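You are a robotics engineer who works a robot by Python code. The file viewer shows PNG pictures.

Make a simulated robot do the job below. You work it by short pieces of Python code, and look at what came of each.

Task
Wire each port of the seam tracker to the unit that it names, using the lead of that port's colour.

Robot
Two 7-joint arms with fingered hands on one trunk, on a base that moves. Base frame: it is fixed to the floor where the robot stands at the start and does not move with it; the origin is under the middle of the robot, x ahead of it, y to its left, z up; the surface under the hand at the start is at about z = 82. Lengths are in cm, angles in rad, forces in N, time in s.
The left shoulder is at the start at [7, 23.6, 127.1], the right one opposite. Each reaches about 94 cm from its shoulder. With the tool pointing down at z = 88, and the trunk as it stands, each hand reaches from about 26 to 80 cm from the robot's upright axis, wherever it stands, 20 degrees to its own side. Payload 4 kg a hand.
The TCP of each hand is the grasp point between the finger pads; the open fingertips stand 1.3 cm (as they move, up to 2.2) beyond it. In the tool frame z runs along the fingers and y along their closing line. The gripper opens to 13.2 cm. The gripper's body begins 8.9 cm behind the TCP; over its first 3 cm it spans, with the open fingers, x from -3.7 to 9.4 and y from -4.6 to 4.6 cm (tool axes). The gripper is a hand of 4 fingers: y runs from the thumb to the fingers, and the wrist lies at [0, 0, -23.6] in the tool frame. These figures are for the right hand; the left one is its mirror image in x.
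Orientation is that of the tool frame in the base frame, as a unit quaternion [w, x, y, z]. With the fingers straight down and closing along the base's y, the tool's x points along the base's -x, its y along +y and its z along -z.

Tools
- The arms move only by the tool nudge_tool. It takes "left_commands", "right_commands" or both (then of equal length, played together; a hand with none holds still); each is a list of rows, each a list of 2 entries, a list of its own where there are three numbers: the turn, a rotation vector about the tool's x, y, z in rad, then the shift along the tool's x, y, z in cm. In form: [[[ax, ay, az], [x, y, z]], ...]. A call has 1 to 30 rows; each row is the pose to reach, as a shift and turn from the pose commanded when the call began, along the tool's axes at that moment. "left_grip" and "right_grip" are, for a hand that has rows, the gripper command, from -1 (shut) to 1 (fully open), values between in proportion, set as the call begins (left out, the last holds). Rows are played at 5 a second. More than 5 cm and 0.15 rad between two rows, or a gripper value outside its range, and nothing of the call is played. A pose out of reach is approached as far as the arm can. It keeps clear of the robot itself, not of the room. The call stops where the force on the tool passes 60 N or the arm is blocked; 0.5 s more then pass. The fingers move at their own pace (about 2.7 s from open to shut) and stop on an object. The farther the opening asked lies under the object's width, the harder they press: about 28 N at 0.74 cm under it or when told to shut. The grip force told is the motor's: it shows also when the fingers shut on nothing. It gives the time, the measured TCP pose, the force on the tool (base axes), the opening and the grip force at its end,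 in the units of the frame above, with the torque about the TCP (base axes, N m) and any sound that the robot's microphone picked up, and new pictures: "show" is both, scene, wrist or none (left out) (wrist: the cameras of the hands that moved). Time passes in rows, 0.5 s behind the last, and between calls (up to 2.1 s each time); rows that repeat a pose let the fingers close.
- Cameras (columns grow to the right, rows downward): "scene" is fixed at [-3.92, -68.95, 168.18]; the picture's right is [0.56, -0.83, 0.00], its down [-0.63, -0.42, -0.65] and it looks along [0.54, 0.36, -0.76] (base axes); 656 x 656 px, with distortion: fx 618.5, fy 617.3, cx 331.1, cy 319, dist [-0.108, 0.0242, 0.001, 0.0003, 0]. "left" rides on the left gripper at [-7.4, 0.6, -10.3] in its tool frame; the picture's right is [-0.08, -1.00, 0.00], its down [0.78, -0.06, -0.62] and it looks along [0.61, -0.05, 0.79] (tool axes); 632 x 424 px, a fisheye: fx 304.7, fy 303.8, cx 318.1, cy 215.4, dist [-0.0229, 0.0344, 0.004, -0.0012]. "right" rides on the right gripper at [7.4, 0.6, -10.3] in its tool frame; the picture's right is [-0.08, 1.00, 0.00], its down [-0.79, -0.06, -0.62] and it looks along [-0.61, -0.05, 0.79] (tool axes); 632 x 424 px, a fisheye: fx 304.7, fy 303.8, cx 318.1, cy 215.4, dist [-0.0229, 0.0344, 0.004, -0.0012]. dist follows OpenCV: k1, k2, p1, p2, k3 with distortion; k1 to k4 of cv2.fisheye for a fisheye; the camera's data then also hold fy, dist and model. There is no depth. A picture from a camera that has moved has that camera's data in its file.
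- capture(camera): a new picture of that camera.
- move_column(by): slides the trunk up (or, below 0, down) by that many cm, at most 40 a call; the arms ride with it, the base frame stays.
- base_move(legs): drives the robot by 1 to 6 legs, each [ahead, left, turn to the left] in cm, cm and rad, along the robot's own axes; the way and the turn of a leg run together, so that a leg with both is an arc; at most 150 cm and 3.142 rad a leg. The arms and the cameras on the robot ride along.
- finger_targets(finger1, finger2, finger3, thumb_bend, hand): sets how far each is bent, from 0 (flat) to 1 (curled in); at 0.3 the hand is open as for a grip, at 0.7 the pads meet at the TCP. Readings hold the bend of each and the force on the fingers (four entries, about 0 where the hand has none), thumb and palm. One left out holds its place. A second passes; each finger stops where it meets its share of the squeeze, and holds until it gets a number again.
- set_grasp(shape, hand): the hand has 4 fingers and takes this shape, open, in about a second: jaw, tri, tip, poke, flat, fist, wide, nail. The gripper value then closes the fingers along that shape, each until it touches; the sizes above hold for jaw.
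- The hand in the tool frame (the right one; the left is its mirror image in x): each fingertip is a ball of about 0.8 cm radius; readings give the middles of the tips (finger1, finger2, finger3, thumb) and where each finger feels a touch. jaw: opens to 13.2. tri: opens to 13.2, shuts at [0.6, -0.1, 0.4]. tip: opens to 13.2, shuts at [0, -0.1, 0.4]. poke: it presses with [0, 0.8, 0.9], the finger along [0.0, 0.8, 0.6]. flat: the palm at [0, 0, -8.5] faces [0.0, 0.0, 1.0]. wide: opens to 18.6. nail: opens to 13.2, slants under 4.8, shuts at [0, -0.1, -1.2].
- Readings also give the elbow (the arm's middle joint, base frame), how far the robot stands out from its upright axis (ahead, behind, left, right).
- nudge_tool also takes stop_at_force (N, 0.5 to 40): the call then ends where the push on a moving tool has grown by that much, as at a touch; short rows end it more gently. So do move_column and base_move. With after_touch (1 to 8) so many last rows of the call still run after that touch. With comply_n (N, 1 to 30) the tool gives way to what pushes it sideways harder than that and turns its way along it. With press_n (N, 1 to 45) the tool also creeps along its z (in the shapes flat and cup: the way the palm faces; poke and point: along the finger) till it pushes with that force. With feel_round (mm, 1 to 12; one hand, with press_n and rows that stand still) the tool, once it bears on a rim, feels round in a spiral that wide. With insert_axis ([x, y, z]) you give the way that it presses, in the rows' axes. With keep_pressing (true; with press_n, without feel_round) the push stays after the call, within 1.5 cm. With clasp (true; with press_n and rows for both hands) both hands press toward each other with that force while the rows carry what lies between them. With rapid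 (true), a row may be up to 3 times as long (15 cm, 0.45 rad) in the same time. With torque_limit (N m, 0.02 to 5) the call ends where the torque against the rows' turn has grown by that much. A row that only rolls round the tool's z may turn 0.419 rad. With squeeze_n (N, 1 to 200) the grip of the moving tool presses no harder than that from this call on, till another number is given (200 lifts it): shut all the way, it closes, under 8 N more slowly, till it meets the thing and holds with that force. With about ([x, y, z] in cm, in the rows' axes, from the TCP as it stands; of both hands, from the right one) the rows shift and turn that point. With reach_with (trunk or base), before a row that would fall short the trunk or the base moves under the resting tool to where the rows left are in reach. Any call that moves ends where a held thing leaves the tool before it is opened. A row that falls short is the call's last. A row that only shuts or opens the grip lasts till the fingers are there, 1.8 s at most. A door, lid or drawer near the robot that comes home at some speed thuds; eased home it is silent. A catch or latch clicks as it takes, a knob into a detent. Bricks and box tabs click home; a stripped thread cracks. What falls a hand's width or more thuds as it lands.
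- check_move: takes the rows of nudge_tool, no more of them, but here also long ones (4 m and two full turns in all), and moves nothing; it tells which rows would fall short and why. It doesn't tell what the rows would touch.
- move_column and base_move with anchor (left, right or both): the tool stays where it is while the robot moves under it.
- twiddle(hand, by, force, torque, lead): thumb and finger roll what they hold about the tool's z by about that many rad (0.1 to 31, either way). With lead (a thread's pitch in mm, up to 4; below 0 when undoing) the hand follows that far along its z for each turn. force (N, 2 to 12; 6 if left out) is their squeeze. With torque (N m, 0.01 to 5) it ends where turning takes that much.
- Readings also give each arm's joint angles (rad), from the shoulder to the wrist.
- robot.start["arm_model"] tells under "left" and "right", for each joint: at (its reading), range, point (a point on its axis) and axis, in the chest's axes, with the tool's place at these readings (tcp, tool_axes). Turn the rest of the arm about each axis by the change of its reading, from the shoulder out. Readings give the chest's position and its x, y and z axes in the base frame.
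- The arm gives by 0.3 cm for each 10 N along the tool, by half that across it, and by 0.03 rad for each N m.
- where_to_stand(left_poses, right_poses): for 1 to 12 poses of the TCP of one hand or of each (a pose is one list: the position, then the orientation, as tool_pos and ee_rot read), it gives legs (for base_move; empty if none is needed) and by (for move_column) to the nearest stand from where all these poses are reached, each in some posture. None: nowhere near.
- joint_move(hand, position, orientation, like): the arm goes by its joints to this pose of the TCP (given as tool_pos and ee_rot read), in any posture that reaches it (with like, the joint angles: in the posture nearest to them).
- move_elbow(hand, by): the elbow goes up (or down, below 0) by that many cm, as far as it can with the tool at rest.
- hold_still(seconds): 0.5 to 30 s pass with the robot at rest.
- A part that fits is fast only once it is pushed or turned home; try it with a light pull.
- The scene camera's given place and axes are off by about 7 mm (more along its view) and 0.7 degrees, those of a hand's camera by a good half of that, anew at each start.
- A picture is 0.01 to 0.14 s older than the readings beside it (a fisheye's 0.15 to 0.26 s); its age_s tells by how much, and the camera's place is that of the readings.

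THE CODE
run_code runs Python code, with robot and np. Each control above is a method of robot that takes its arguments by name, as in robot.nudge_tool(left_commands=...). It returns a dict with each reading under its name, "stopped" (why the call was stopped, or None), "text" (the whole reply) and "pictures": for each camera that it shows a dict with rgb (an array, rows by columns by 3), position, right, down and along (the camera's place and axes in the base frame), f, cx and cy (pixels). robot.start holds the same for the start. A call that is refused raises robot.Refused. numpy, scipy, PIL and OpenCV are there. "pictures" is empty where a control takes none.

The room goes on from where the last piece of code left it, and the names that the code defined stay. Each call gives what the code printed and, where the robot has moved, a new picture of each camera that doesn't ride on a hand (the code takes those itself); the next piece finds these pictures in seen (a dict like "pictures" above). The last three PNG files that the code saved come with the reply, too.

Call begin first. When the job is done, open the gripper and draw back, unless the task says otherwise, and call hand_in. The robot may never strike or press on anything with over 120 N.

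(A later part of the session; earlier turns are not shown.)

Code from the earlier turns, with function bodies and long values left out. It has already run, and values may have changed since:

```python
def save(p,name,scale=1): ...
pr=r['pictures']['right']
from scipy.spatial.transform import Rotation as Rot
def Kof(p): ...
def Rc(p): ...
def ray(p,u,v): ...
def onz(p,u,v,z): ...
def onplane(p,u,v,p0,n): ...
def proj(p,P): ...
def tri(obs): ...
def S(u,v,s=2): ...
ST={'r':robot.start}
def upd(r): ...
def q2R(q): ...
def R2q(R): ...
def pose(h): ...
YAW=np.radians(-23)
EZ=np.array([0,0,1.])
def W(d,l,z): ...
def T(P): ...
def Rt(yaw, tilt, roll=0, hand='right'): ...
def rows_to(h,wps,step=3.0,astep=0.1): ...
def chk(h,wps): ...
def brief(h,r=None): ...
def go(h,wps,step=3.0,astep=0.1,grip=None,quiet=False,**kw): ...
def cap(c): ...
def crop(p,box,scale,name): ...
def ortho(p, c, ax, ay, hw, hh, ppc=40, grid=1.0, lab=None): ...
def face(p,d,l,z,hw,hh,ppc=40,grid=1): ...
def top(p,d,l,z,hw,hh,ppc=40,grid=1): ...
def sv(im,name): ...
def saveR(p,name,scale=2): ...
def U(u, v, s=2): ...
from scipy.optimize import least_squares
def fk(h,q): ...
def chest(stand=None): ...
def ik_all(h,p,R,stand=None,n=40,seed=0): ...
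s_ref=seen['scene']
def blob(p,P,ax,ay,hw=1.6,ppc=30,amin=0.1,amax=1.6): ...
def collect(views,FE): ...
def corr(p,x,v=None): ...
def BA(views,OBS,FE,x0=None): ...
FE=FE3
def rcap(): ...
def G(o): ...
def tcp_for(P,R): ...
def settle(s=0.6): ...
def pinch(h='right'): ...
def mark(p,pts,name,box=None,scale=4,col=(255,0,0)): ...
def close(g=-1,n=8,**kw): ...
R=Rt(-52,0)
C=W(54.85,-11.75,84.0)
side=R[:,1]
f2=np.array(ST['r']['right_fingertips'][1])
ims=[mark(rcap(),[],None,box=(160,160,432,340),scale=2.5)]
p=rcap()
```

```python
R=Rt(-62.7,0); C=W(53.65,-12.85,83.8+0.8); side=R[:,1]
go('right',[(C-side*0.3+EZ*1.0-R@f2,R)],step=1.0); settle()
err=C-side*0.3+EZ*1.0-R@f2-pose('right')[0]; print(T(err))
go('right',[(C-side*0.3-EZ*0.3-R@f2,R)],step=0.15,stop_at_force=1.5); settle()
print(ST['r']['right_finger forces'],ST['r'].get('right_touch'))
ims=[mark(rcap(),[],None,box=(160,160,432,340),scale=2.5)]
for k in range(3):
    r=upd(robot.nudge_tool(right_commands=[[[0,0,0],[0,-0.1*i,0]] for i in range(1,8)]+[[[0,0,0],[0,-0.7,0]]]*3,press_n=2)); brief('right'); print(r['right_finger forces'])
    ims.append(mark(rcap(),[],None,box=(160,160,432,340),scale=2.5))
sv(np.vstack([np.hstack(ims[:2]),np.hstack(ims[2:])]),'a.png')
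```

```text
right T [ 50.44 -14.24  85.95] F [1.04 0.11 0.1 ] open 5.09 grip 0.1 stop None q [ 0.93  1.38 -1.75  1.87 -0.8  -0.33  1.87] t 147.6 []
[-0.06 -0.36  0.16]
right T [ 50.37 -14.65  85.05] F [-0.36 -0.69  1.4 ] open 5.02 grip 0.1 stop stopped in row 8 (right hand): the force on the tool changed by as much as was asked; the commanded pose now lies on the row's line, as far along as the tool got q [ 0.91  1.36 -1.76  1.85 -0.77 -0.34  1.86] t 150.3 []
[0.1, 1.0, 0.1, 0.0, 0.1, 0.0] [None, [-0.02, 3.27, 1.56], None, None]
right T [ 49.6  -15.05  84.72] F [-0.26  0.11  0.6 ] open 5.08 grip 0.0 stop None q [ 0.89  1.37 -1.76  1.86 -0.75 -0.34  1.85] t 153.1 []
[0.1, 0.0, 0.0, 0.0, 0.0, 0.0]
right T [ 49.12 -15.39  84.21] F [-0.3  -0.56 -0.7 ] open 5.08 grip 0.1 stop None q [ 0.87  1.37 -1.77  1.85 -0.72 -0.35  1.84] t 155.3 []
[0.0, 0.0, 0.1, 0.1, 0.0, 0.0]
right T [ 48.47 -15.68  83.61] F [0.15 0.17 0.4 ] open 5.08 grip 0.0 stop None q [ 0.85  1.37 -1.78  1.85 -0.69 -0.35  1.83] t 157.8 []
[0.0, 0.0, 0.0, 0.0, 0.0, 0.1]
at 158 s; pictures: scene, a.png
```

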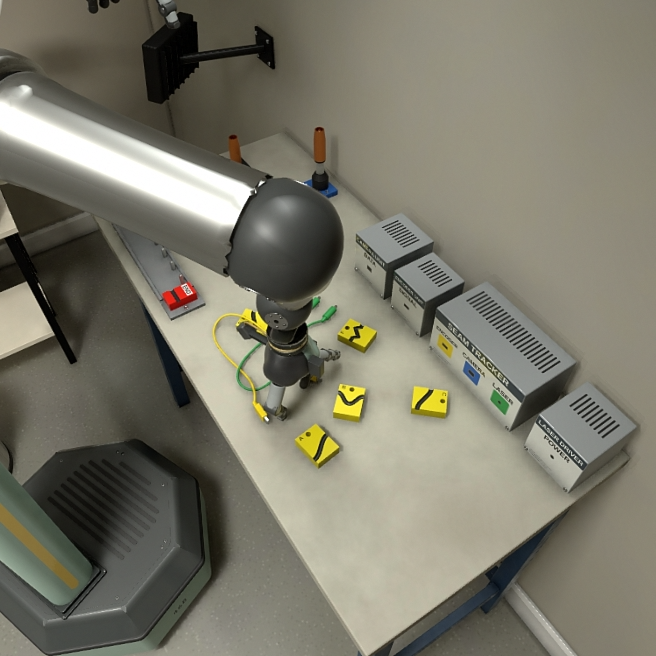

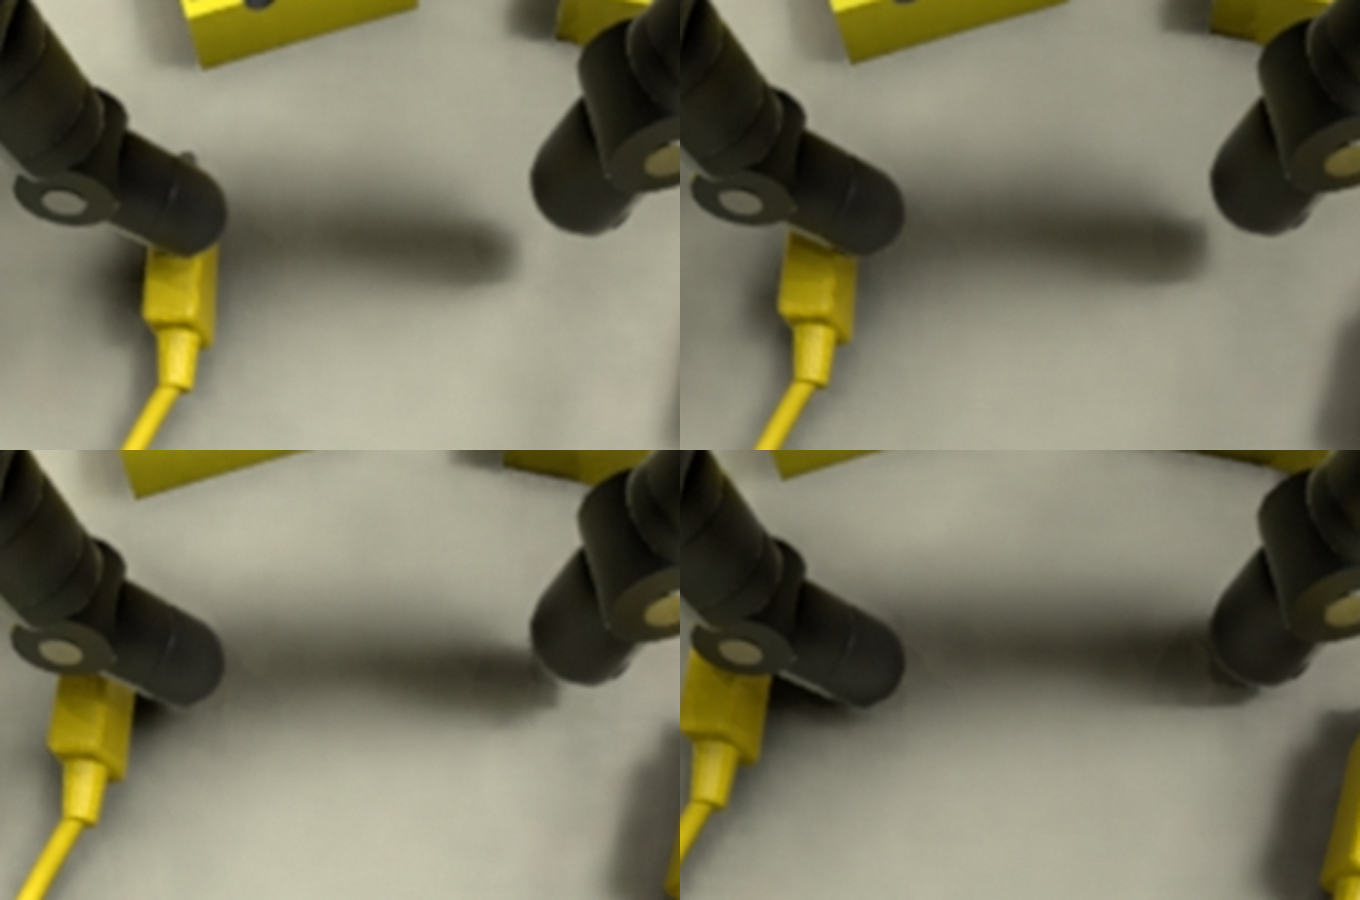

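```python
go('right',(pose('right')[0]+EZ*10,None),step=1.5)
def RL(yaw,tilt=0,roll=0): return Rt(yaw,tilt,roll,'left')
def show_ik(h,n,p,R,stand,k=3,nn=10):
    o=ik_all(h,p,R,stand,n=nn)
    for x in o[:k]: print('  ',h,n,round(x[0],2),x[1],x[2])
    if not o: print('  ',h,n,'none')
for stand in ((2,-2,0,135),(0,0,0,125)):
    print('stand',stand)
    show_ik('left','pickY1',W(53.6,-13,83.7),RL(-63),stand,2)
    show_ik('left','pickY2',W(43,-15,83.7),RL(-89),stand,2)
    show_ik('left','pickB',W(55,18,83.7),RL(-78),stand,2)
    show_ik('left','hand',W(56,-10,98),RL(0,0,-90),stand,2)
    show_ik('right','hand',W(56,-10,98),RL(0,58),stand,3)
    show_ik('right','sig',W(72,-12,87),RL(0,58),stand,3)
```

```text
right T [ 48.46 -15.73  93.55] F [-0.85 -0.04 -0.2 ] open 5.08 grip 0.0 stop None q [ 0.96  1.56 -1.64  2.1  -0.96 -0.33  1.93] t 159.7 []
stand (2, -2, 0, 135)
   left pickY1 0.13 [ 1.29 -0.28 -1.9   0.8  -1.21 -0.02  0.02] [ 39.74   9.42 125.17]
   left pickY1 0.07 [ 0.49 -0.33 -0.46  1.05 -0.58 -1.65 -1.53] [ 26.5    9.11 107.86]
   left pickY2 0.17 [ 1.32 -0.23 -1.95  1.25 -1.2  -0.13 -0.05] [ 40.47  10.96 125.71]
   left pickY2 0.14 [ 0.22 -0.26 -0.72  1.42 -0.22 -1.77 -2.15] [ 18.28  10.68 103.38]
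   left pickB 0.37 [ 1.38  0.55 -1.93  1.46 -1.1  -0.11 -0.44] [ 39.12  37.27 128.14]
   left pickB 0.17 [ 0.26 -0.12  0.15  1.54 -0.64 -1.83 -2.42] [ 20.57  17.98 102.46]
   left hand 0.86 [ 0.73  0.46 -1.15  1.22 -0.54  0.77  0.53] [ 31.24  34.46 111.67]
   right hand 0.43 [-0.05  0.09 -0.75  2.08  1.02 -0.85  1.18] [  9.21 -26.32 100.23]
   right hand 0.42 [ 1.2   0.56 -1.78  2.09 -0.91 -1.48 -2.06] [ 37.4  -41.07 123.2 ]
   right hand 0.27 [ 1.3   0.48 -2.3   2.08  1.06 -1.48  2.71] [ 38.82 -39.38 124.69]
   right sig 0.67 [ 0.38  0.27 -0.86  1.4   0.42 -0.74  2.12] [ 23.31 -32.4  104.24]
   right sig 0.56 [ 0.29  0.16 -0.67  1.4   0.42 -0.68  1.92] [ 20.97 -29.01 102.67]
   right sig 0.34 [ 1.32  0.35 -2.22  1.42 -0.07 -0.96 -2.47] [ 40.6  -34.88 124.9 ]
stand (0, 0, 0, 125)
   left pickY1 0.07 [ 1.58 -0.33 -2.05  0.91 -1.18  0.3   0.2 ] [ 38.58   9.8  124.  ]
   left pickY1 0.01 [ 0.57 -0.39 -0.57  1.18  0.09 -1.86 -2.07] [ 25.94   8.85 100.08]
   left pickY2 0.11 [ 1.62 -0.29 -1.98  1.34 -1.16  0.15  0.1 ] [ 39.14  11.13 125.58]
   left pickY2 0.02 [ 0.36 -0.33 -0.8   1.5   0.11 -1.99 -2.38] [20.22 10.35 95.82]
   left pickB 0.34 [ 1.67  0.49 -2.07  1.57 -1.13  0.09 -0.29] [ 38.51  37.81 126.87]
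   left hand 0.89 [ 0.83  0.49 -1.1   1.41 -0.52  0.63  0.74] [ 31.17  37.69 104.49]
   right hand 0.26 [ 1.08  0.71 -1.72  2.26  0.83 -1.53  2.43] [ 31.41 -43.68 111.35]
   right hand 0.21 [ 0.55  0.53 -0.75  2.24 -1.04 -1.54 -2.79] [ 24.8  -38.98  99.75]
   right hand 0.15 [ 0.06 -0.24 -0.57  2.23  1.32 -0.96  0.49] [ 11.26 -13.55  91.93]
   right sig 0.72 [ 0.43  0.32 -0.73  1.61  0.29 -0.96  2.1 ] [ 22.86 -32.39  95.57]
   right sig 0.59 [ 0.34  0.19 -0.57  1.61  0.35 -0.92  1.85] [ 20.78 -28.21  93.58]
   right sig 0.48 [ 1.47  0.49 -2.09  1.61 -0.31 -0.94 -2.43] [ 38.24 -37.38 120.58]
at 160 s; pictures: scene
```

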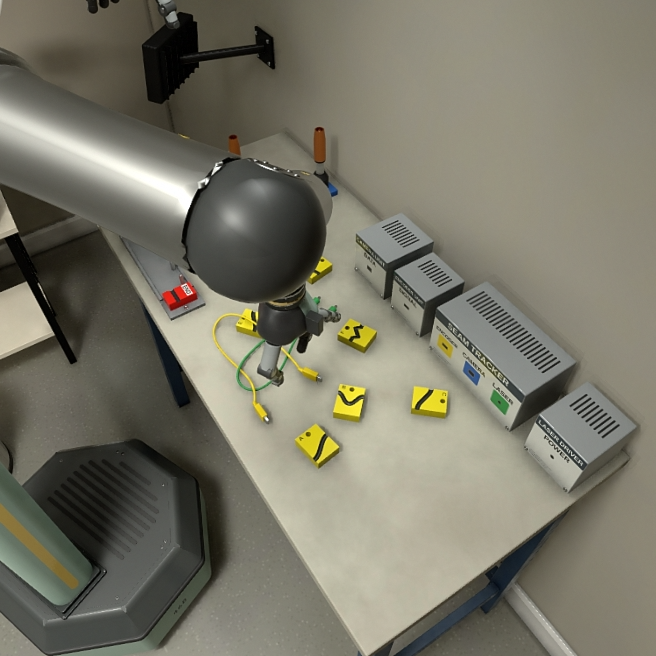

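```python
for stand in ((3,-14,0,136),):
    print('stand',stand)
    show_ik('left','pickY1',W(53.6,-13,83.7),RL(-63),stand,2)
    show_ik('left','pickY2',W(43,-15,83.7),RL(-89),stand,2)
    show_ik('left','hand',W(58,-16,98),RL(0,0,-90),stand,2)
    show_ik('right','park',W(56,-36,104),RL(0,58),stand,5,16)
    show_ik('right','hand',W(58,-16,98),RL(0,58),stand,5,16)
    show_ik('right','sig',W(72,-12,87),RL(0,58),stand,5,16)
    show_ik('right','enc',W(72,-23,87),RL(0,58),stand,5,16)
sv(top(pr,20,-60,0,90,70,5,10),'a.png')
sv(top(s_ref,20,-40,0,90,70,5,10),'b.png')
```

```text
stand (3, -14, 0, 136)
   left pickY1 0.35 [ 1.36  0.09 -1.96  1.28 -1.12 -0.09  0.11] [ 43.48  10.15 127.58]
   left pickY1 0.24 [ 0.27 -0.16 -0.38  1.43 -0.25 -1.75 -2.01] [ 21.68   2.92 104.  ]
   left pickY2 0.35 [ 1.37  0.09 -2.02  1.63 -1.12 -0.23 -0.02] [ 43.51  10.21 127.69]
   left pickY2 0.19 [ 0.04 -0.1  -0.54  1.73 -0.28 -1.82 -2.32] [ 13.64   4.66 101.74]
   left hand 0.9 [ 0.75  0.53 -1.17  1.16 -0.57  0.89  0.5 ] [ 32.01  24.88 113.92]
   right park 0.16 [ 0.1   0.92 -0.78  2.35  0.48 -1.12  2.24] [ 14.26 -63.72 113.75]
   right park 0.16 [-0.07  0.74 -0.54  2.35  0.43 -1.11  2.05] [ 10.45 -59.49 109.16]
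   right park 0.16 [-0.21  0.42 -0.31  2.35  0.33 -1.08  1.77] [  5.86 -50.56 104.04]
   right park 0.0 [-1.15  2.48  0.31  2.36  0.22 -1.23 -2.49] [ 36.41 -57.87 144.97]
   right park 0.0 [ 1.74  0.94 -2.57  2.35  0.41 -1.21 -3.  ] [ 31.51 -64.47 137.31]
   right hand 0.49 [ 1.09  0.4  -1.67  1.95 -0.9  -1.52 -2.15] [ 38.98 -48.07 120.58]
   right hand 0.37 [ 0.02 -0.03 -0.84  1.92  1.1  -0.78  1.16] [ 12.44 -33.99 101.48]
   right hand 0.36 [ 1.18  0.35 -2.14  1.93  1.03 -1.52  2.64] [ 39.98 -46.85 121.77]
   right sig 0.45 [ 1.23  0.07 -2.12  1.21 -0.29 -1.02 -2.34] [ 41.93 -37.13 122.91]
   right sig 0.41 [ 0.45  0.01 -1.    1.16  0.63 -0.73  2.05] [ 26.5  -34.95 105.65]
   right enc 0.66 [ 0.37  0.25 -0.88  1.39  0.46 -0.73  2.11] [ 23.86 -43.79 104.9 ]
   right enc 0.33 [ 1.3   0.32 -2.24  1.42 -0.07 -0.99 -2.46] [ 41.64 -45.97 125.26]
at 160 s; pictures: a.png, b.png
```

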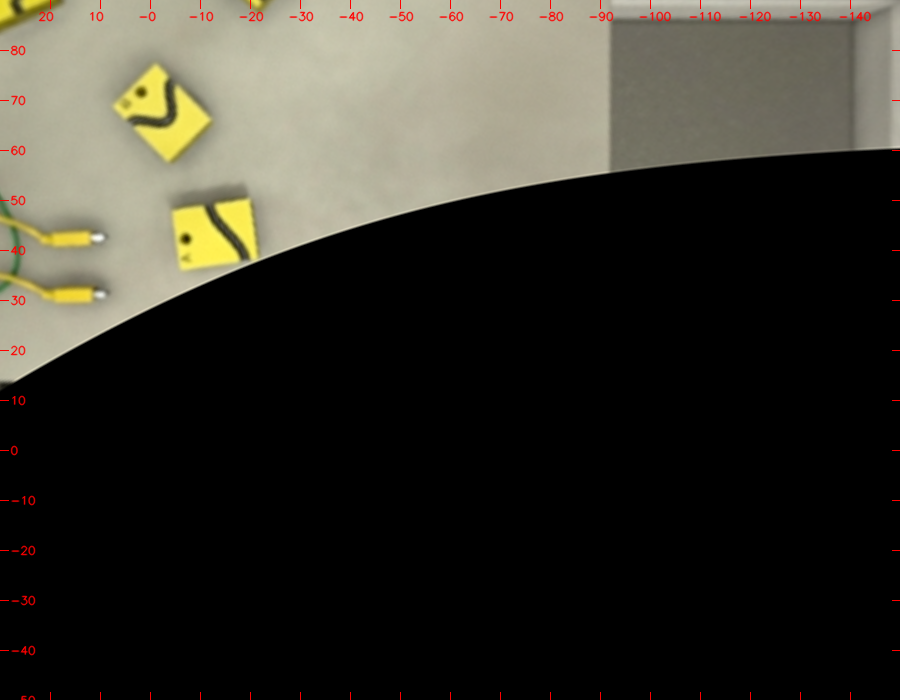

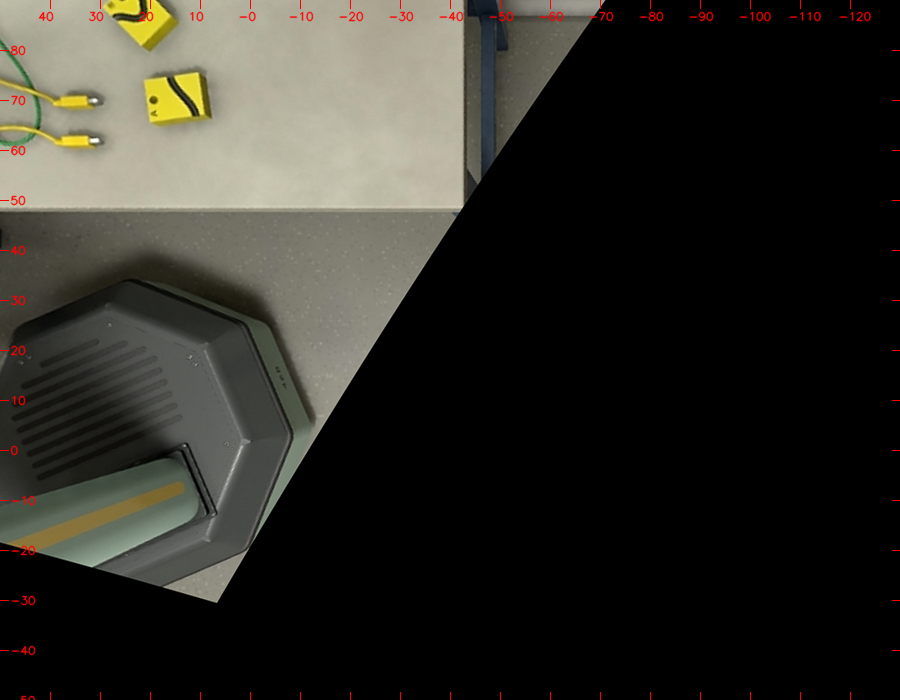

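```python
def base_to(d,l,hd,**kw):
    x,y,h=ST['r']['robot x, y, heading']; tg=W(d,l,0); dx,dy=tg[0]-x,tg[1]-y
    c,s=np.cos(h),np.sin(h); a,b=c*dx+s*dy,-s*dx+c*dy; turn=YAW+np.radians(hd)-h
    legs=[]
    if np.hypot(a,b)>0.5: legs.append([float(a),float(b),0.])
    if abs(turn)>0.02: legs.append([0.,0.,float(turn)])
    r=upd(robot.base_move(legs=legs,**kw)); x,y,h=r['robot x, y, heading']; print('base',T([x,y,0])[:2],np.degrees(h-YAW),r['stopped'],r['chest position'][2]); return r
go('right',(W(55,-12,106),Rt(-10,10)))
base_to(2,-14,0); brief('right'); brief('left')
r=upd(robot.move_column(by=-6)); print(r['chest position'])
for x in ik_all('right',W(60,-40,108),RL(0,45),n=16): print(x)
print(chk('left',[(W(52,-2,110),RL(-150,0)),(W(52,-8,102),RL(-70,0))]))
```

```text
right T [ 55.02 -12.03 105.8 ] F [-0.25 -0.43  0.  ] open 5.08 grip 0.0 stop None q [ 1.16  1.56 -1.38  2.26 -1.35 -0.31  1.25] t 162.2 []
base [  1.62 -13.6 ] 0.31087131281939967 None 143.0
right T [ 39.01 -56.88 105.82] F [ 0.86 -0.5   0.  ] open 5.08 grip 0.1 stop None q [ 1.16  1.55 -1.38  2.26 -1.35 -0.31  1.25] t 165.6 []
left T [ 50.27 -16.42 131.06] F [0.12 0.49 1.  ] open 13.16 grip 0.0 stop None q [ 2.23  0.07 -1.83  1.58 -1.36  0.66 -1.65] t 165.6 []
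[-3.31, -13.32, 137.18]
(np.float64(0.31057894082338144), array([ 1.42,  1.14, -1.59,  2.2 , -0.97, -0.8 , -2.33]), array([ 26.4 , -66.94, 134.49]))
(np.float64(0.29981950979397043), array([ 0.13,  0.07, -0.1 ,  2.21,  0.79, -1.55,  0.91]), array([ 16.74, -38.93, 103.26]))
(np.float64(0.21250439227476936), array([-0.94,  2.3 ,  0.52,  2.22, -0.54, -0.69, -2.09]), array([ 30.48, -61.49, 149.37]))
every row is in reach
left fingertips at the last pose, as now bent (base frame): [[37.5, -24.9, 101.5], [37.4, -27.2, 101.5], [37.3, -29.5, 101.5], [52.4, -27.9, 101.6]]
at 167 s; pictures: scene
```

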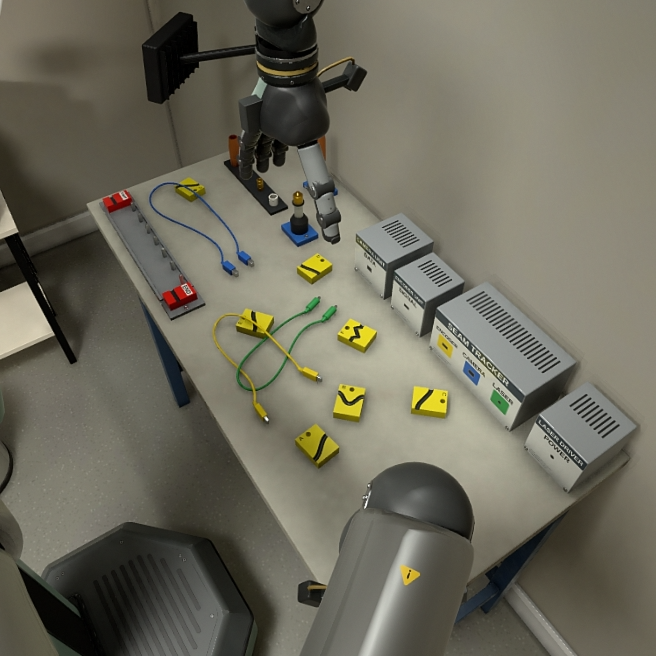

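```python
go('left',[(W(52,-12,114),RL(-140,0)),(W(54,-12,100),RL(-70,0))])
r=upd(robot.set_grasp(shape='tip',hand='left'))
lv={}
for i,(P,R) in enumerate([(W(52,-14,93),RL(-70,0)),(W(56,-16,94),RL(-30,10)),(W(62,-18,93),RL(0,25)),(W(60,-16,95),RL(0,10,-30)),(W(58,-14,96),RL(0,10,-70)),(W(58,-12,95),RL(35,5)),(W(58,-14,97),RL(0,-10)),(W(54,-13,92),RL(-60,0))]):
    go('left',(P,R)); settle(0.8); lv['l%d'%i]=cap('left')
O2,t=collect(lv,FE); sv(t,'a.png'); save(lv['l7'],'b.png',2)
def BA2(views,OBS,FE):
    vn=list(views)
    def res(x):
        c=x[:6]; V=x[6:].reshape(-1,6)
        cams={n:corr(views[n],c,V[i]) for i,n in enumerate(vn)}
        r=[(proj(cams[a],FE[b])-uv)/0.4 for a,b,uv in OBS]
        return np.r_[np.concatenate(r),(V/np.array([.002]*3+[.08]*3)).ravel(),c/np.array([.007]*3+[.4]*3)]
    s=least_squares(res,np.zeros(6+6*len(vn)),loss='soft_l1',x_scale='jac'); x=s.x
    sd=np.sqrt(np.diag(np.linalg.inv(s.jac.T@s.jac))); V=x[6:].reshape(-1,6)
    e=np.linalg.norm(s.fun[:2*len(OBS)].reshape(-1,2),axis=1)*.4
    print('cal',np.degrees(x[:3]),x[3:6],'sd',np.degrees(sd[:3]),sd[3:6]); print('n',len(e),'med err',np.median(e),[(o[0],o[1],round(k,1)) for o,k in zip(OBS,e) if k>1.2])
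    print('view rms',np.degrees(V[:,:3].std(0)),V[:,3:].std(0),'mean',V[:,3:].mean(0))
    return x[:6],e
CALL,e=BA2(lv,O2,FE)
O2,t=collect({n:corr(p,CALL) for n,p in lv.items()},FE); CALL,e=BA2(lv,O2,FE)
O2=[o for o,k in zip(O2,e) if k<0.8]; CALL,e=BA2(lv,O2,FE)
def lcap(): return corr(cap('left'),CALL)
```

```text
left T [ 53.77 -11.93 100.24] F [-0.01  0.54  0.5 ] open 13.16 grip 0.1 stop None q [ 1.71  0.15 -1.95  1.55 -1.22  0.14  0.16] t 171.8 []
left T [ 52.12 -14.1   92.71] F [-0.09  0.72  0.8 ] open 13.17 grip 0.0 stop None q [ 1.57  0.08 -2.    1.48 -1.14  0.03  0.18] t 173.8 []
left T [ 55.97 -15.89  94.04] F [ 0.1 -0.5 -1.2] open 13.17 grip 0.0 stop None q [ 1.51  0.14 -1.88  1.48 -1.13 -0.16  0.81] t 176.5 []
left T [ 62.29 -17.98  92.99] F [-0.41 -0.06 -0.2 ] open 13.17 grip 0.1 stop None q [ 1.42  0.03 -1.85  1.33 -1.13 -0.5   1.27] t 178.9 []
left T [ 59.86 -16.22  95.05] F [ 0.3 -0.2  0.4] open 13.17 grip 0.1 stop None q [ 1.34  0.46 -1.7   1.55 -0.78 -0.1   1.03] t 181.5 []
left T [ 57.92 -13.99  95.96] F [-0.34 -0.47 -0.1 ] open 13.17 grip 0.1 stop None q [ 0.96  0.71 -1.56  1.5  -0.23  0.44  0.81] t 184.2 []
left T [ 58.29 -12.09  95.03] F [-0.2   0.46 -0.6 ] open 13.17 grip 0.1 stop None q [ 1.5   0.1  -1.8   1.3  -1.33 -0.08  1.81] t 188.3 []
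left T [ 58.16 -14.07  97.24] F [ 0.3  -0.96 -0.4 ] open 13.17 grip 0.0 stop None q [ 1.63 -0.07 -2.06  1.02 -1.24  0.46  1.1 ] t 191.0 []
left T [ 53.9  -12.87  91.9 ] F [0.8  0.67 0.1 ] open 13.17 grip 0.1 stop None q [ 1.68  0.02 -2.21  1.45 -0.95  0.18  0.39] t 194.4 []
cal [-0.45 -0.65 -0.15] [0.67 0.15 0.27] sd [0.41 0.33 0.24] [0.22 0.21 0.1 ]
n 11 med err 0.6184518603888076 [('l3', 'data', np.float64(10.5)), ('l6', 'y', np.float64(4.2)), ('l6', 'B', np.float64(4.3))]
view rms [0.08 0.33 0.41] [0.3  0.26 0.39] mean [-0.09  0.09 -0.07]
cal [-0.67  0.1   0.12] [ 0.66  0.6  -0.38] sd [0.11 0.09 0.07] [0.05 0.06 0.05]
n 36 med err 0.17054928750125853 [('l3', 'data', np.float64(2.8))]
view rms [0.07 0.03 0.03] [0.06 0.07 0.07] mean [ 0.04 -0.02  0.03]
cal [-0.68  0.13  0.13] [ 0.65  0.6  -0.4 ] sd [0.11 0.08 0.07] [0.05 0.06 0.05]
n 35 med err 0.11819805253114209 []
view rms [0.04 0.03 0.03] [0.06 0.07 0.08] mean [ 0.04 -0.02  0.04]
at 195 s; pictures: scene, a.png, b.png
```

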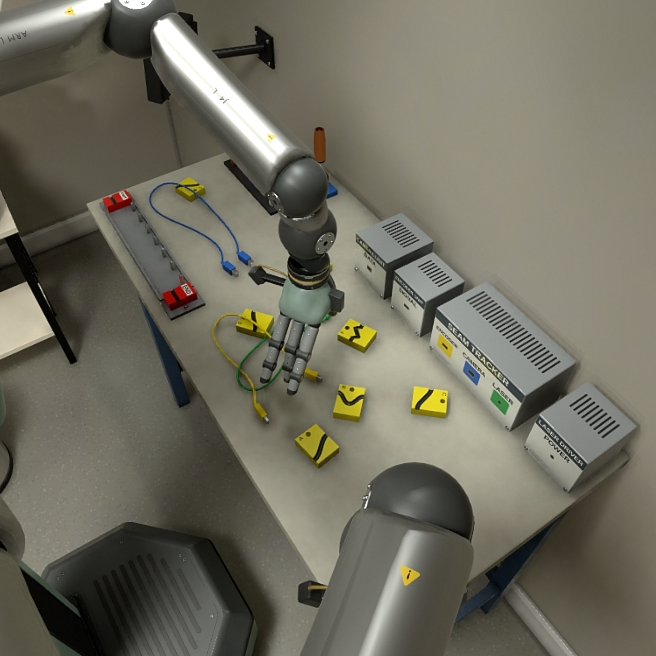

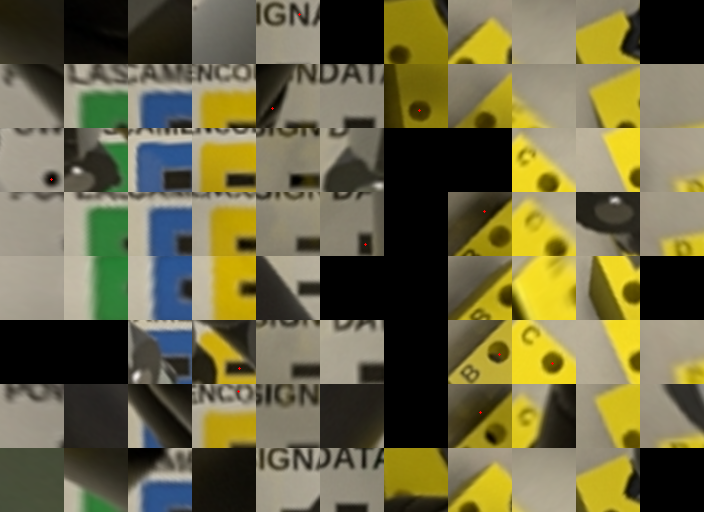

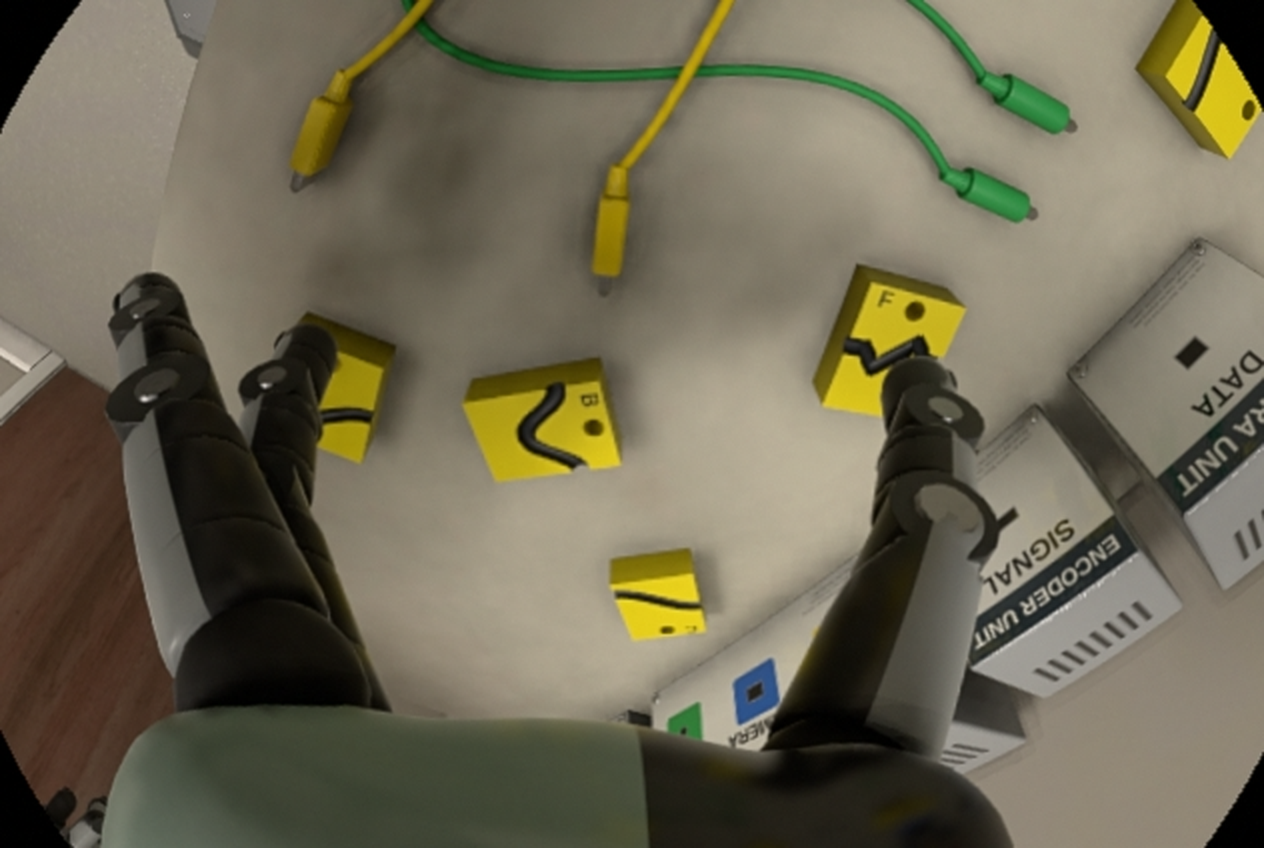

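```python
def CAP(h): return rcap() if h=='right' else lcap()
R=RL(-62.7)
go('left',(tcp_for(W(53.9,-13.3,87.5),R),R),grip=G(2.4)); settle(1.5)
p=lcap(); tp,tR=pose('left'); f=np.array(ST['r']['left_fingertips']); print(f)
mark(p,[tp+tR@x for x in f]+[pinch('left')],'a.png',box=(120,100,500,380),scale=3)
sv(top(p,53.5,-12.5,83.75,4,4,90),'b.png')
```

```text
left T [ 53.93 -13.44  87.69] F [-0.29  0.42  0.1 ] open 10.76 grip 0.0 stop None q [ 1.61 -0.02 -2.26  1.39 -0.89  0.15  0.34] t 196.0 []
[[-2.27 10.18 -1.11]
 [-0.04  1.17  0.17]
 [ 2.26 10.18 -1.11]
 [ 0.04 -2.37  0.24]]
at 198 s; pictures: scene, a.png, b.png
```

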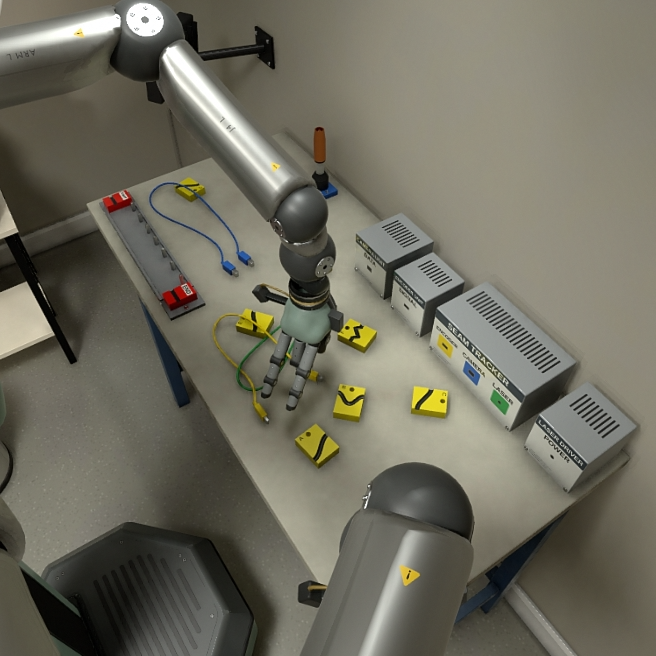

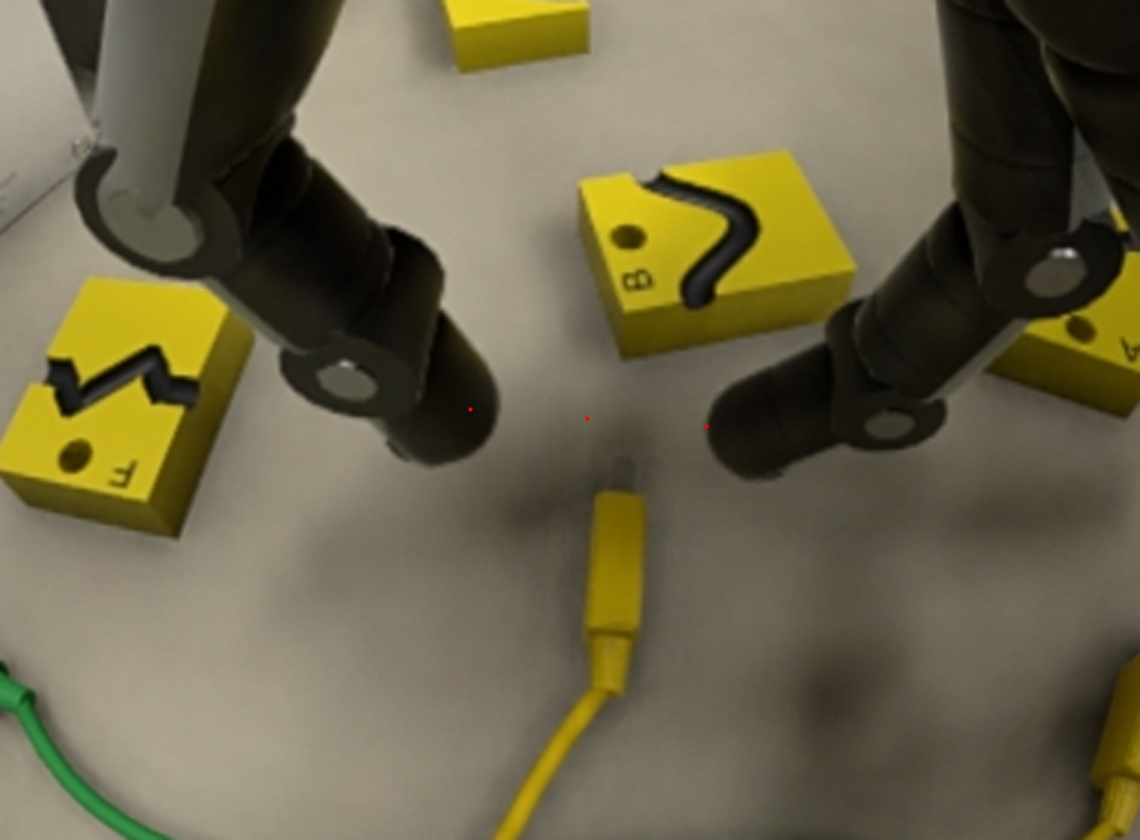

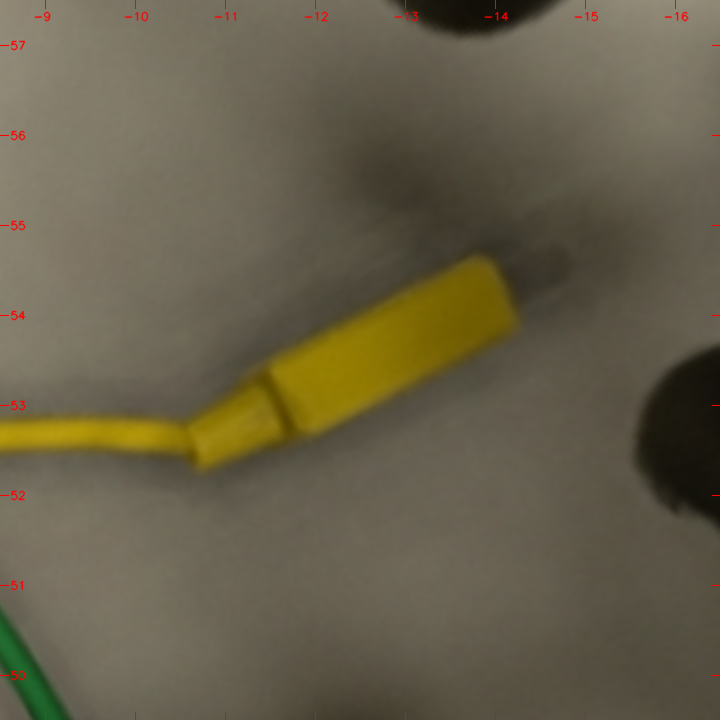

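```python
EST={}
def est(h):
    pm,Rm=pose(h)
    if h not in EST or np.linalg.norm(EST[h][0]-pm)>0.6 or np.linalg.norm(Rot.from_matrix(EST[h][1].T@Rm).as_rotvec())>0.03: EST[h]=(pm,Rm)
    return EST[h]
def blend(h,pc,Rcm,g=0.35):
    pm,Rm=pose(h); EST[h]=(pc+g*(pm-pc),Rcm@Rot.from_rotvec(g*Rot.from_matrix(Rcm.T@Rm).as_rotvec()).as_matrix())
def path(h,wps,step,astep):
    pa,Ra=est(h); out=[]
    for pb,Rb in wps:
        pb=pa if pb is None else np.array(pb,float); Rb=Ra if Rb is None else Rb
        rv=Rot.from_matrix(Ra.T@Rb).as_rotvec()
        n=max(1,int(np.ceil(max(np.linalg.norm(pb-pa)/step,np.linalg.norm(rv)/astep))))
        for i in range(1,n+1): out.append((pa+(pb-pa)*i/n,Ra@Rot.from_rotvec(rv*i/n).as_matrix()))
        pa,Ra=pb,Rb
    return out
def torows(h,ps):
    p0,R0=est(h); return [[Rot.from_matrix(R0.T@R).as_rotvec().tolist(),(R0.T@(p-p0)).tolist()] for p,R in ps]
def go(h,wps,step=2.5,astep=0.09,grip=None,quiet=False,hold=2,**kw):
    if isinstance(wps,tuple): wps=[wps]
    ps=path(h,wps,step,astep); ps+=[ps[-1]]*hold
    while ps:
        part,ps=ps[:30],ps[30:]
        a={h+'_commands':torows(h,part)}
        if grip is not None: a[h+'_grip']=grip; grip=None
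        r=upd(robot.nudge_tool(**a,**kw))
        if r['stopped'] or 'press_n' in kw: EST[h]=pose(h)
        else: blend(h,*part[-1])
        if r['stopped']: break
    if not quiet: brief(h)
    return r
def rel(h,dT,**kw): return go(h,(est(h)[0]+W(*dT),None),**kw)
def grip(h,g,n=8,**kw):
    r=upd(robot.nudge_tool(**{h+'_commands':[[[0,0,0],[0,0,0]]]*n,h+'_grip':g},**kw)); brief(h); print(r[h+'_fingertips'],r[h+'_finger forces'],r.get(h+'_touch')); return r
def hd(yaw): a=YAW+np.radians(yaw); return np.array([np.cos(a),np.sin(a),0])
settle(0.5); print(ST['r']['left_fingertips'])
R=RL(-63); P=W(53.68,-12.85,83.3)+hd(-63)*0.7
go('left',(tcp_for(P+EZ*1.5,R),R),step=1.0)
go('left',(tcp_for(P,R),R),step=0.5,stop_at_force=3); print(T(pinch('left')),T(P))
a=mark(lcap(),[pinch('left')],None)
grip('left',-1,squeeze_n=12)
b=mark(lcap(),[pinch('left')],None)
sv(np.hstack([a,b]),'a.png')
```

```text
[[-2.31, 9.91, -0.99], [-0.04, 1.5, 0.38], [2.35, 9.88, -0.9], [-0.06, -2.1, 0.31]]
left T [ 53.82 -13.41  85.55] F [-1.26 -0.1   0.  ] open 2.38 grip 0.0 stop None q [ 1.54 -0.02 -2.25  1.31 -0.89  0.12  0.28] t 199.3 []
left T [ 53.91 -13.57  83.76] F [ 0.61  0.37 -0.1 ] open 2.38 grip 0.1 stop None q [ 1.5  -0.04 -2.26  1.26 -0.89  0.12  0.27] t 201.0 []
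[ 54.02 -13.55  83.27] [ 54.   -13.47  83.3 ]
left T [ 53.89 -13.56  83.74] F [-0.1  0.5 -0.4] open 0.63 grip 12.0 stop None q [ 1.5  -0.04 -2.26  1.26 -0.89  0.12  0.27] t 203.6 []
[[-2.27, 8.46, 0.23], [-0.09, 0.95, 0.5], [2.23, 7.82, 0.41], [0.02, -1.24, 0.29]] [0.0, 10.5, 0.1, 0.1, 10.6, 0.0] [None, [-0.02, 0.5, 0.51], None, [-0.03, -0.54, 0.32]]
at 204 s; pictures: scene, a.png
```

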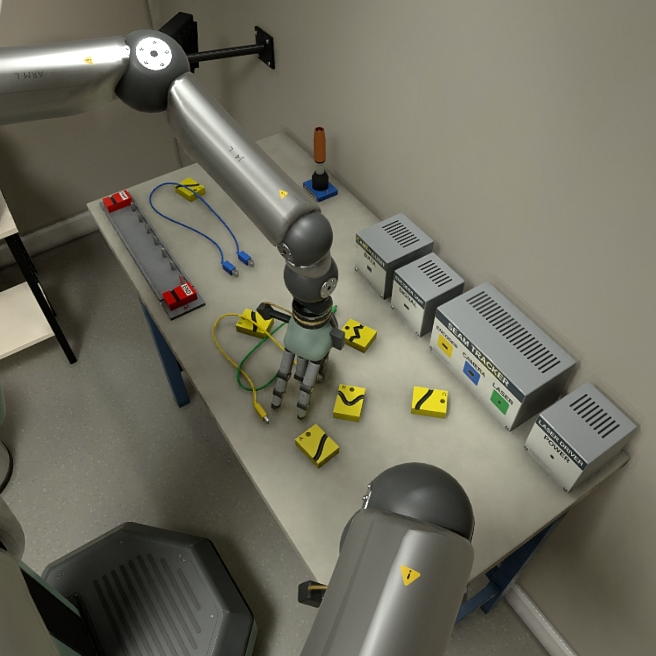

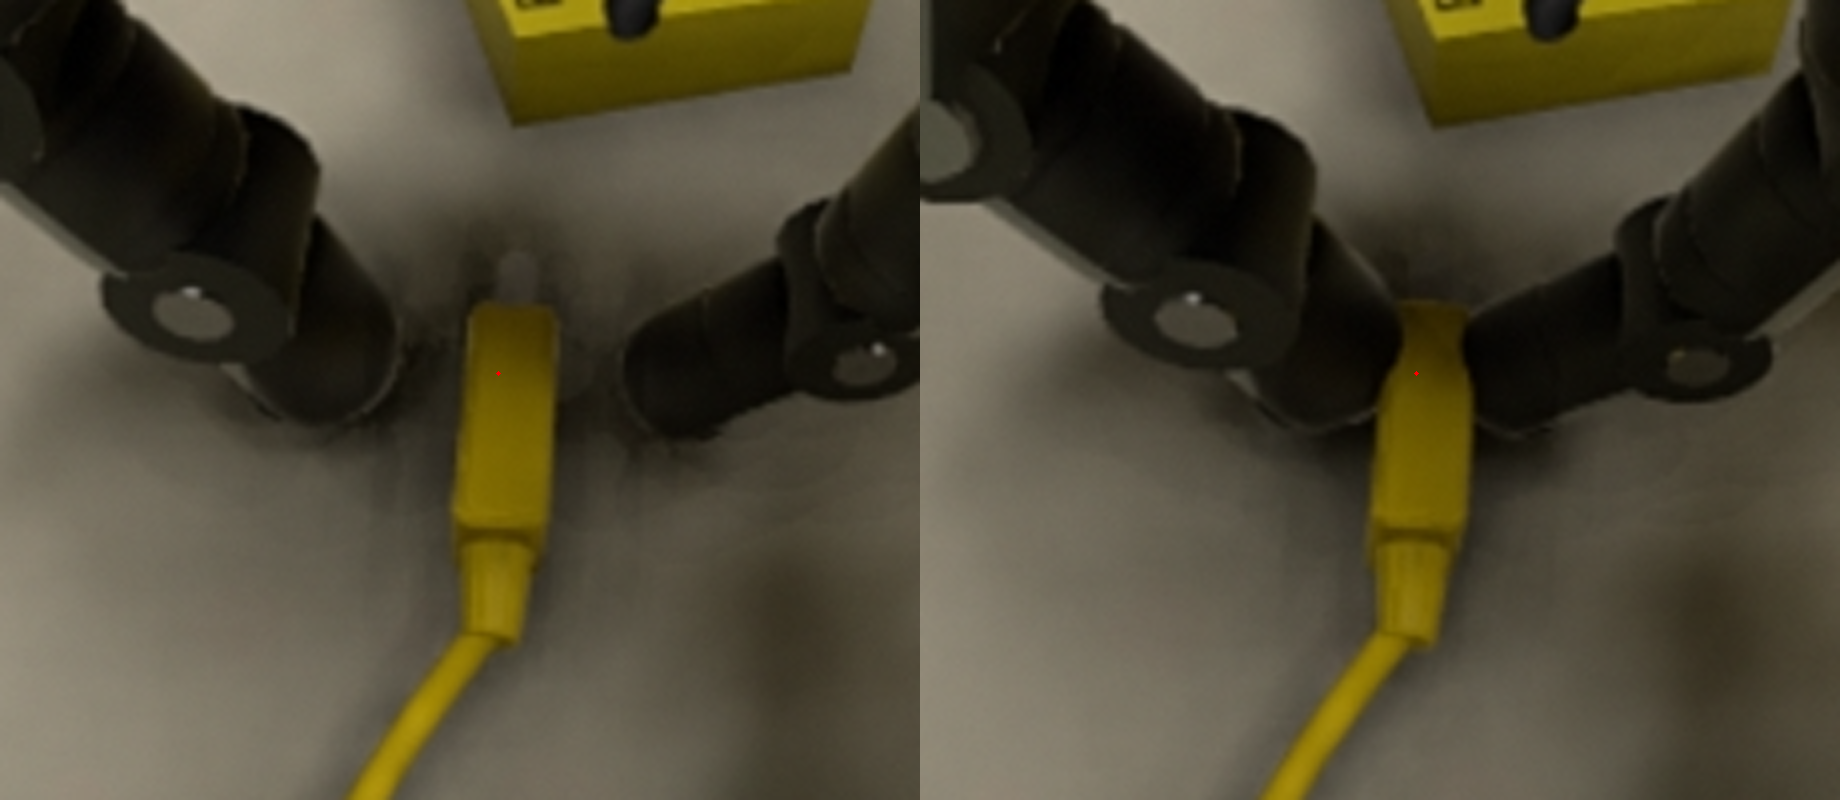

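```python
def plug_in_tool(h,C,Rp):
    p,R=est(h); return R.T@(C-p),R.T@Rp
def plug_world(h,PT):
    p,R=est(h); return p+R@PT[0],R@PT[1]
# plug frame: columns = long axis (to the tip), wide axis, thin axis
a=hd(-63); PT=plug_in_tool('left',W(53.68,-12.85,82.97),np.array([a,EZ,np.cross(a,EZ)]).T); print(PT)
H=W(61,-15,97)
R1=RL(-20,0,-30); R2=RL(0,0,-90)
rel('left',(0,0,4),step=1.0)
wps=[(W(57,-14,92),R1),(H-R2@PT[0],R2)]
print(chk('left',wps))
go('left',wps,step=1.2,astep=0.07); settle()
print(ST['r']['left_finger forces'],T(ST['r']['left_elbow']))
pL=lcap(); saveR(pL,'a.png')
```

```text
(array([-0.71, -0.11,  0.77]), array([[ 1.,  0.,  0.],
       [-0., -0.,  1.],
       [-0., -1.,  0.]]))
left T [ 53.86 -13.59  87.94] F [-0.26  0.11  0.4 ] open 0.63 grip 11.9 stop None q [ 1.58 -0.01 -2.21  1.36 -0.94  0.13  0.3 ] t 204.9 []
every row is in reach
left fingertips at the last pose, as now bent (base frame): [[49.1, -36.3, 105.7], [51.1, -37.6, 98.0], [53.2, -38.4, 104.8], [51.1, -37.4, 95.8]]
left T [ 61.75 -14.08  97.05] F [ 0.75 -0.23  0.3 ] open 0.59 grip 12.2 stop None q [ 0.89  0.42 -1.39  0.87 -0.39  1.11  0.61] t 212.0 []
[0.0, 10.4, 0.0, 0.0, 10.6, 0.0] [ 34.64  21.99 116.83]
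at 213 s; pictures: scene, a.png
```

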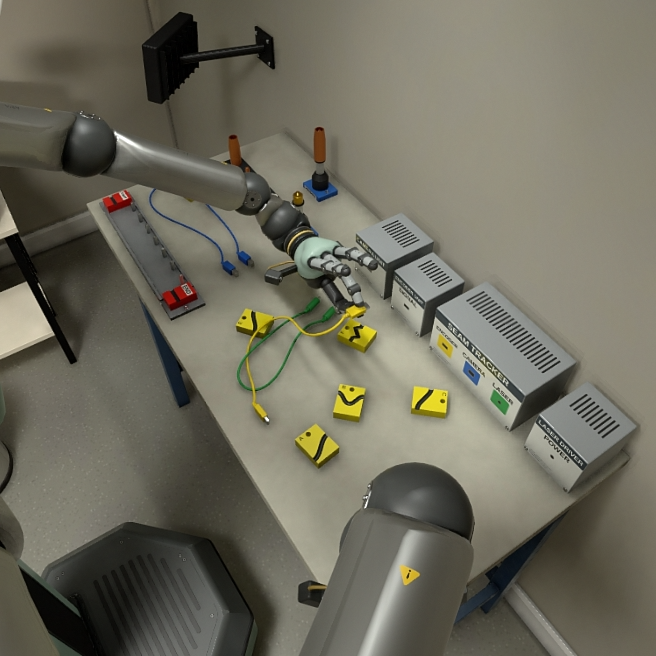

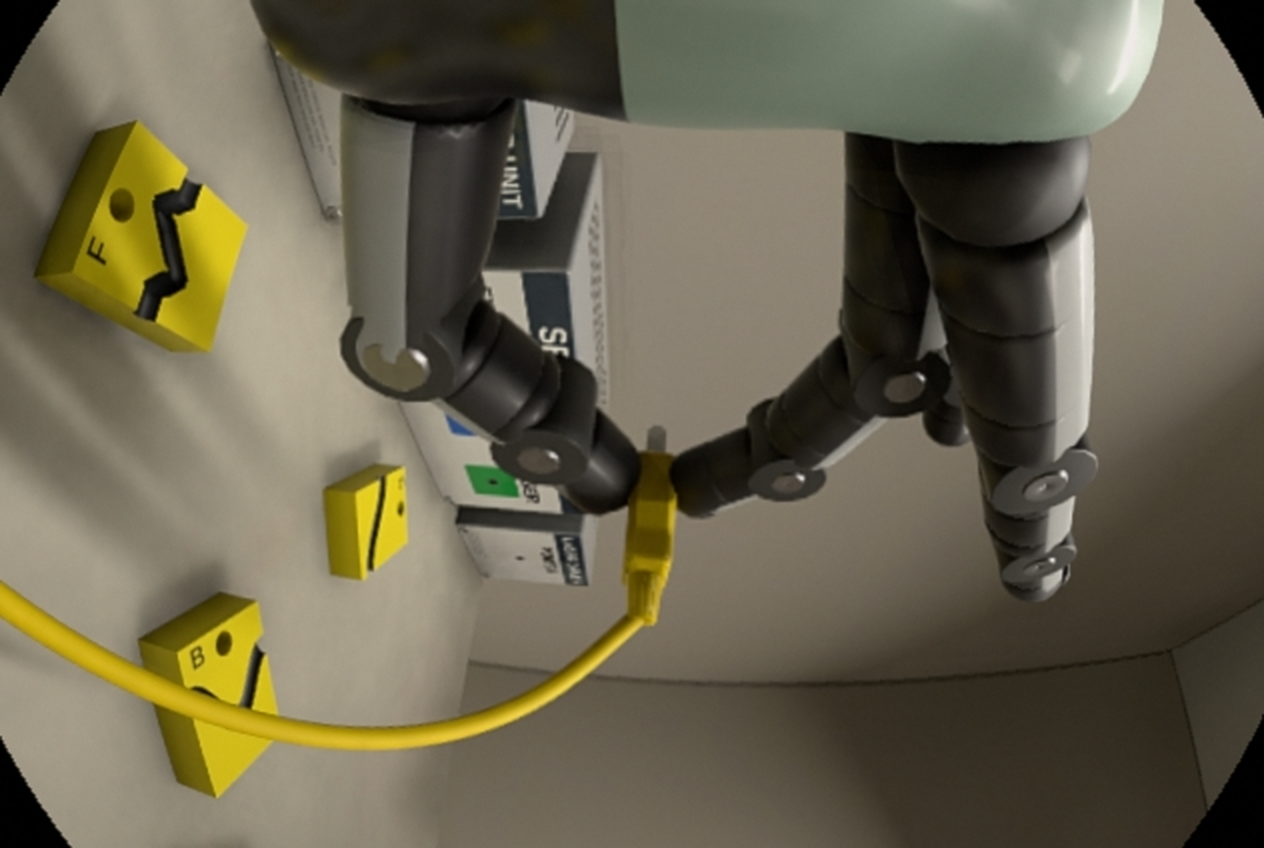

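```python
wps=[(W(52,-48,108),Rt(30,0)),(W(54,-46,108),Rt(110,0)),(W(56,-44,108),Rt(180,0)),(W(58,-40,106),RL(0,45))]
print(chk('right',wps))
go('right',wps,step=3,astep=0.13,grip=G(3.2)); print(T(ST['r']['right_elbow']))
RH=RL(0,60)
print(chk('right',[(W(54,-28,102),RH),(W(54,-15,100.5),RH),(W(60,-15,97),RH),(W(69,-12,87),RH),(W(73,-12,87),RH)]))
```

```text
right hand would fall short: row 3, 4 (row 3: joint 5, 7 at its end (1 is at the shoulder); short by 0.6 cm and 0.995 rad; another posture of the arm reaches the last pose; with reach_with the robot looks for a place from which the rows are in reach)
right fingertips at the last pose, as now bent (base frame): [[34.5, -69.2, 108.4], [36.8, -62.7, 105.6], [31.5, -68.0, 105.2], [39.3, -56.4, 105.7]]
right T [ 57.95 -40.2  105.84] F [-0.35  0.07  0.1 ] open 3.31 grip 0.1 stop None q [ 1.83  1.1  -2.17  2.27 -0.74 -0.83 -2.25] t 221.6 []
[ 27.11 -66.47 140.1 ]
every row is in reach
right fingertips at the last pose, as now bent (base frame): [[58.7, -48.8, 89.8], [62.0, -41.7, 86.9], [56.6, -47.9, 85.8], [63.8, -37.1, 87.1]]
at 222 s; pictures: scene
```

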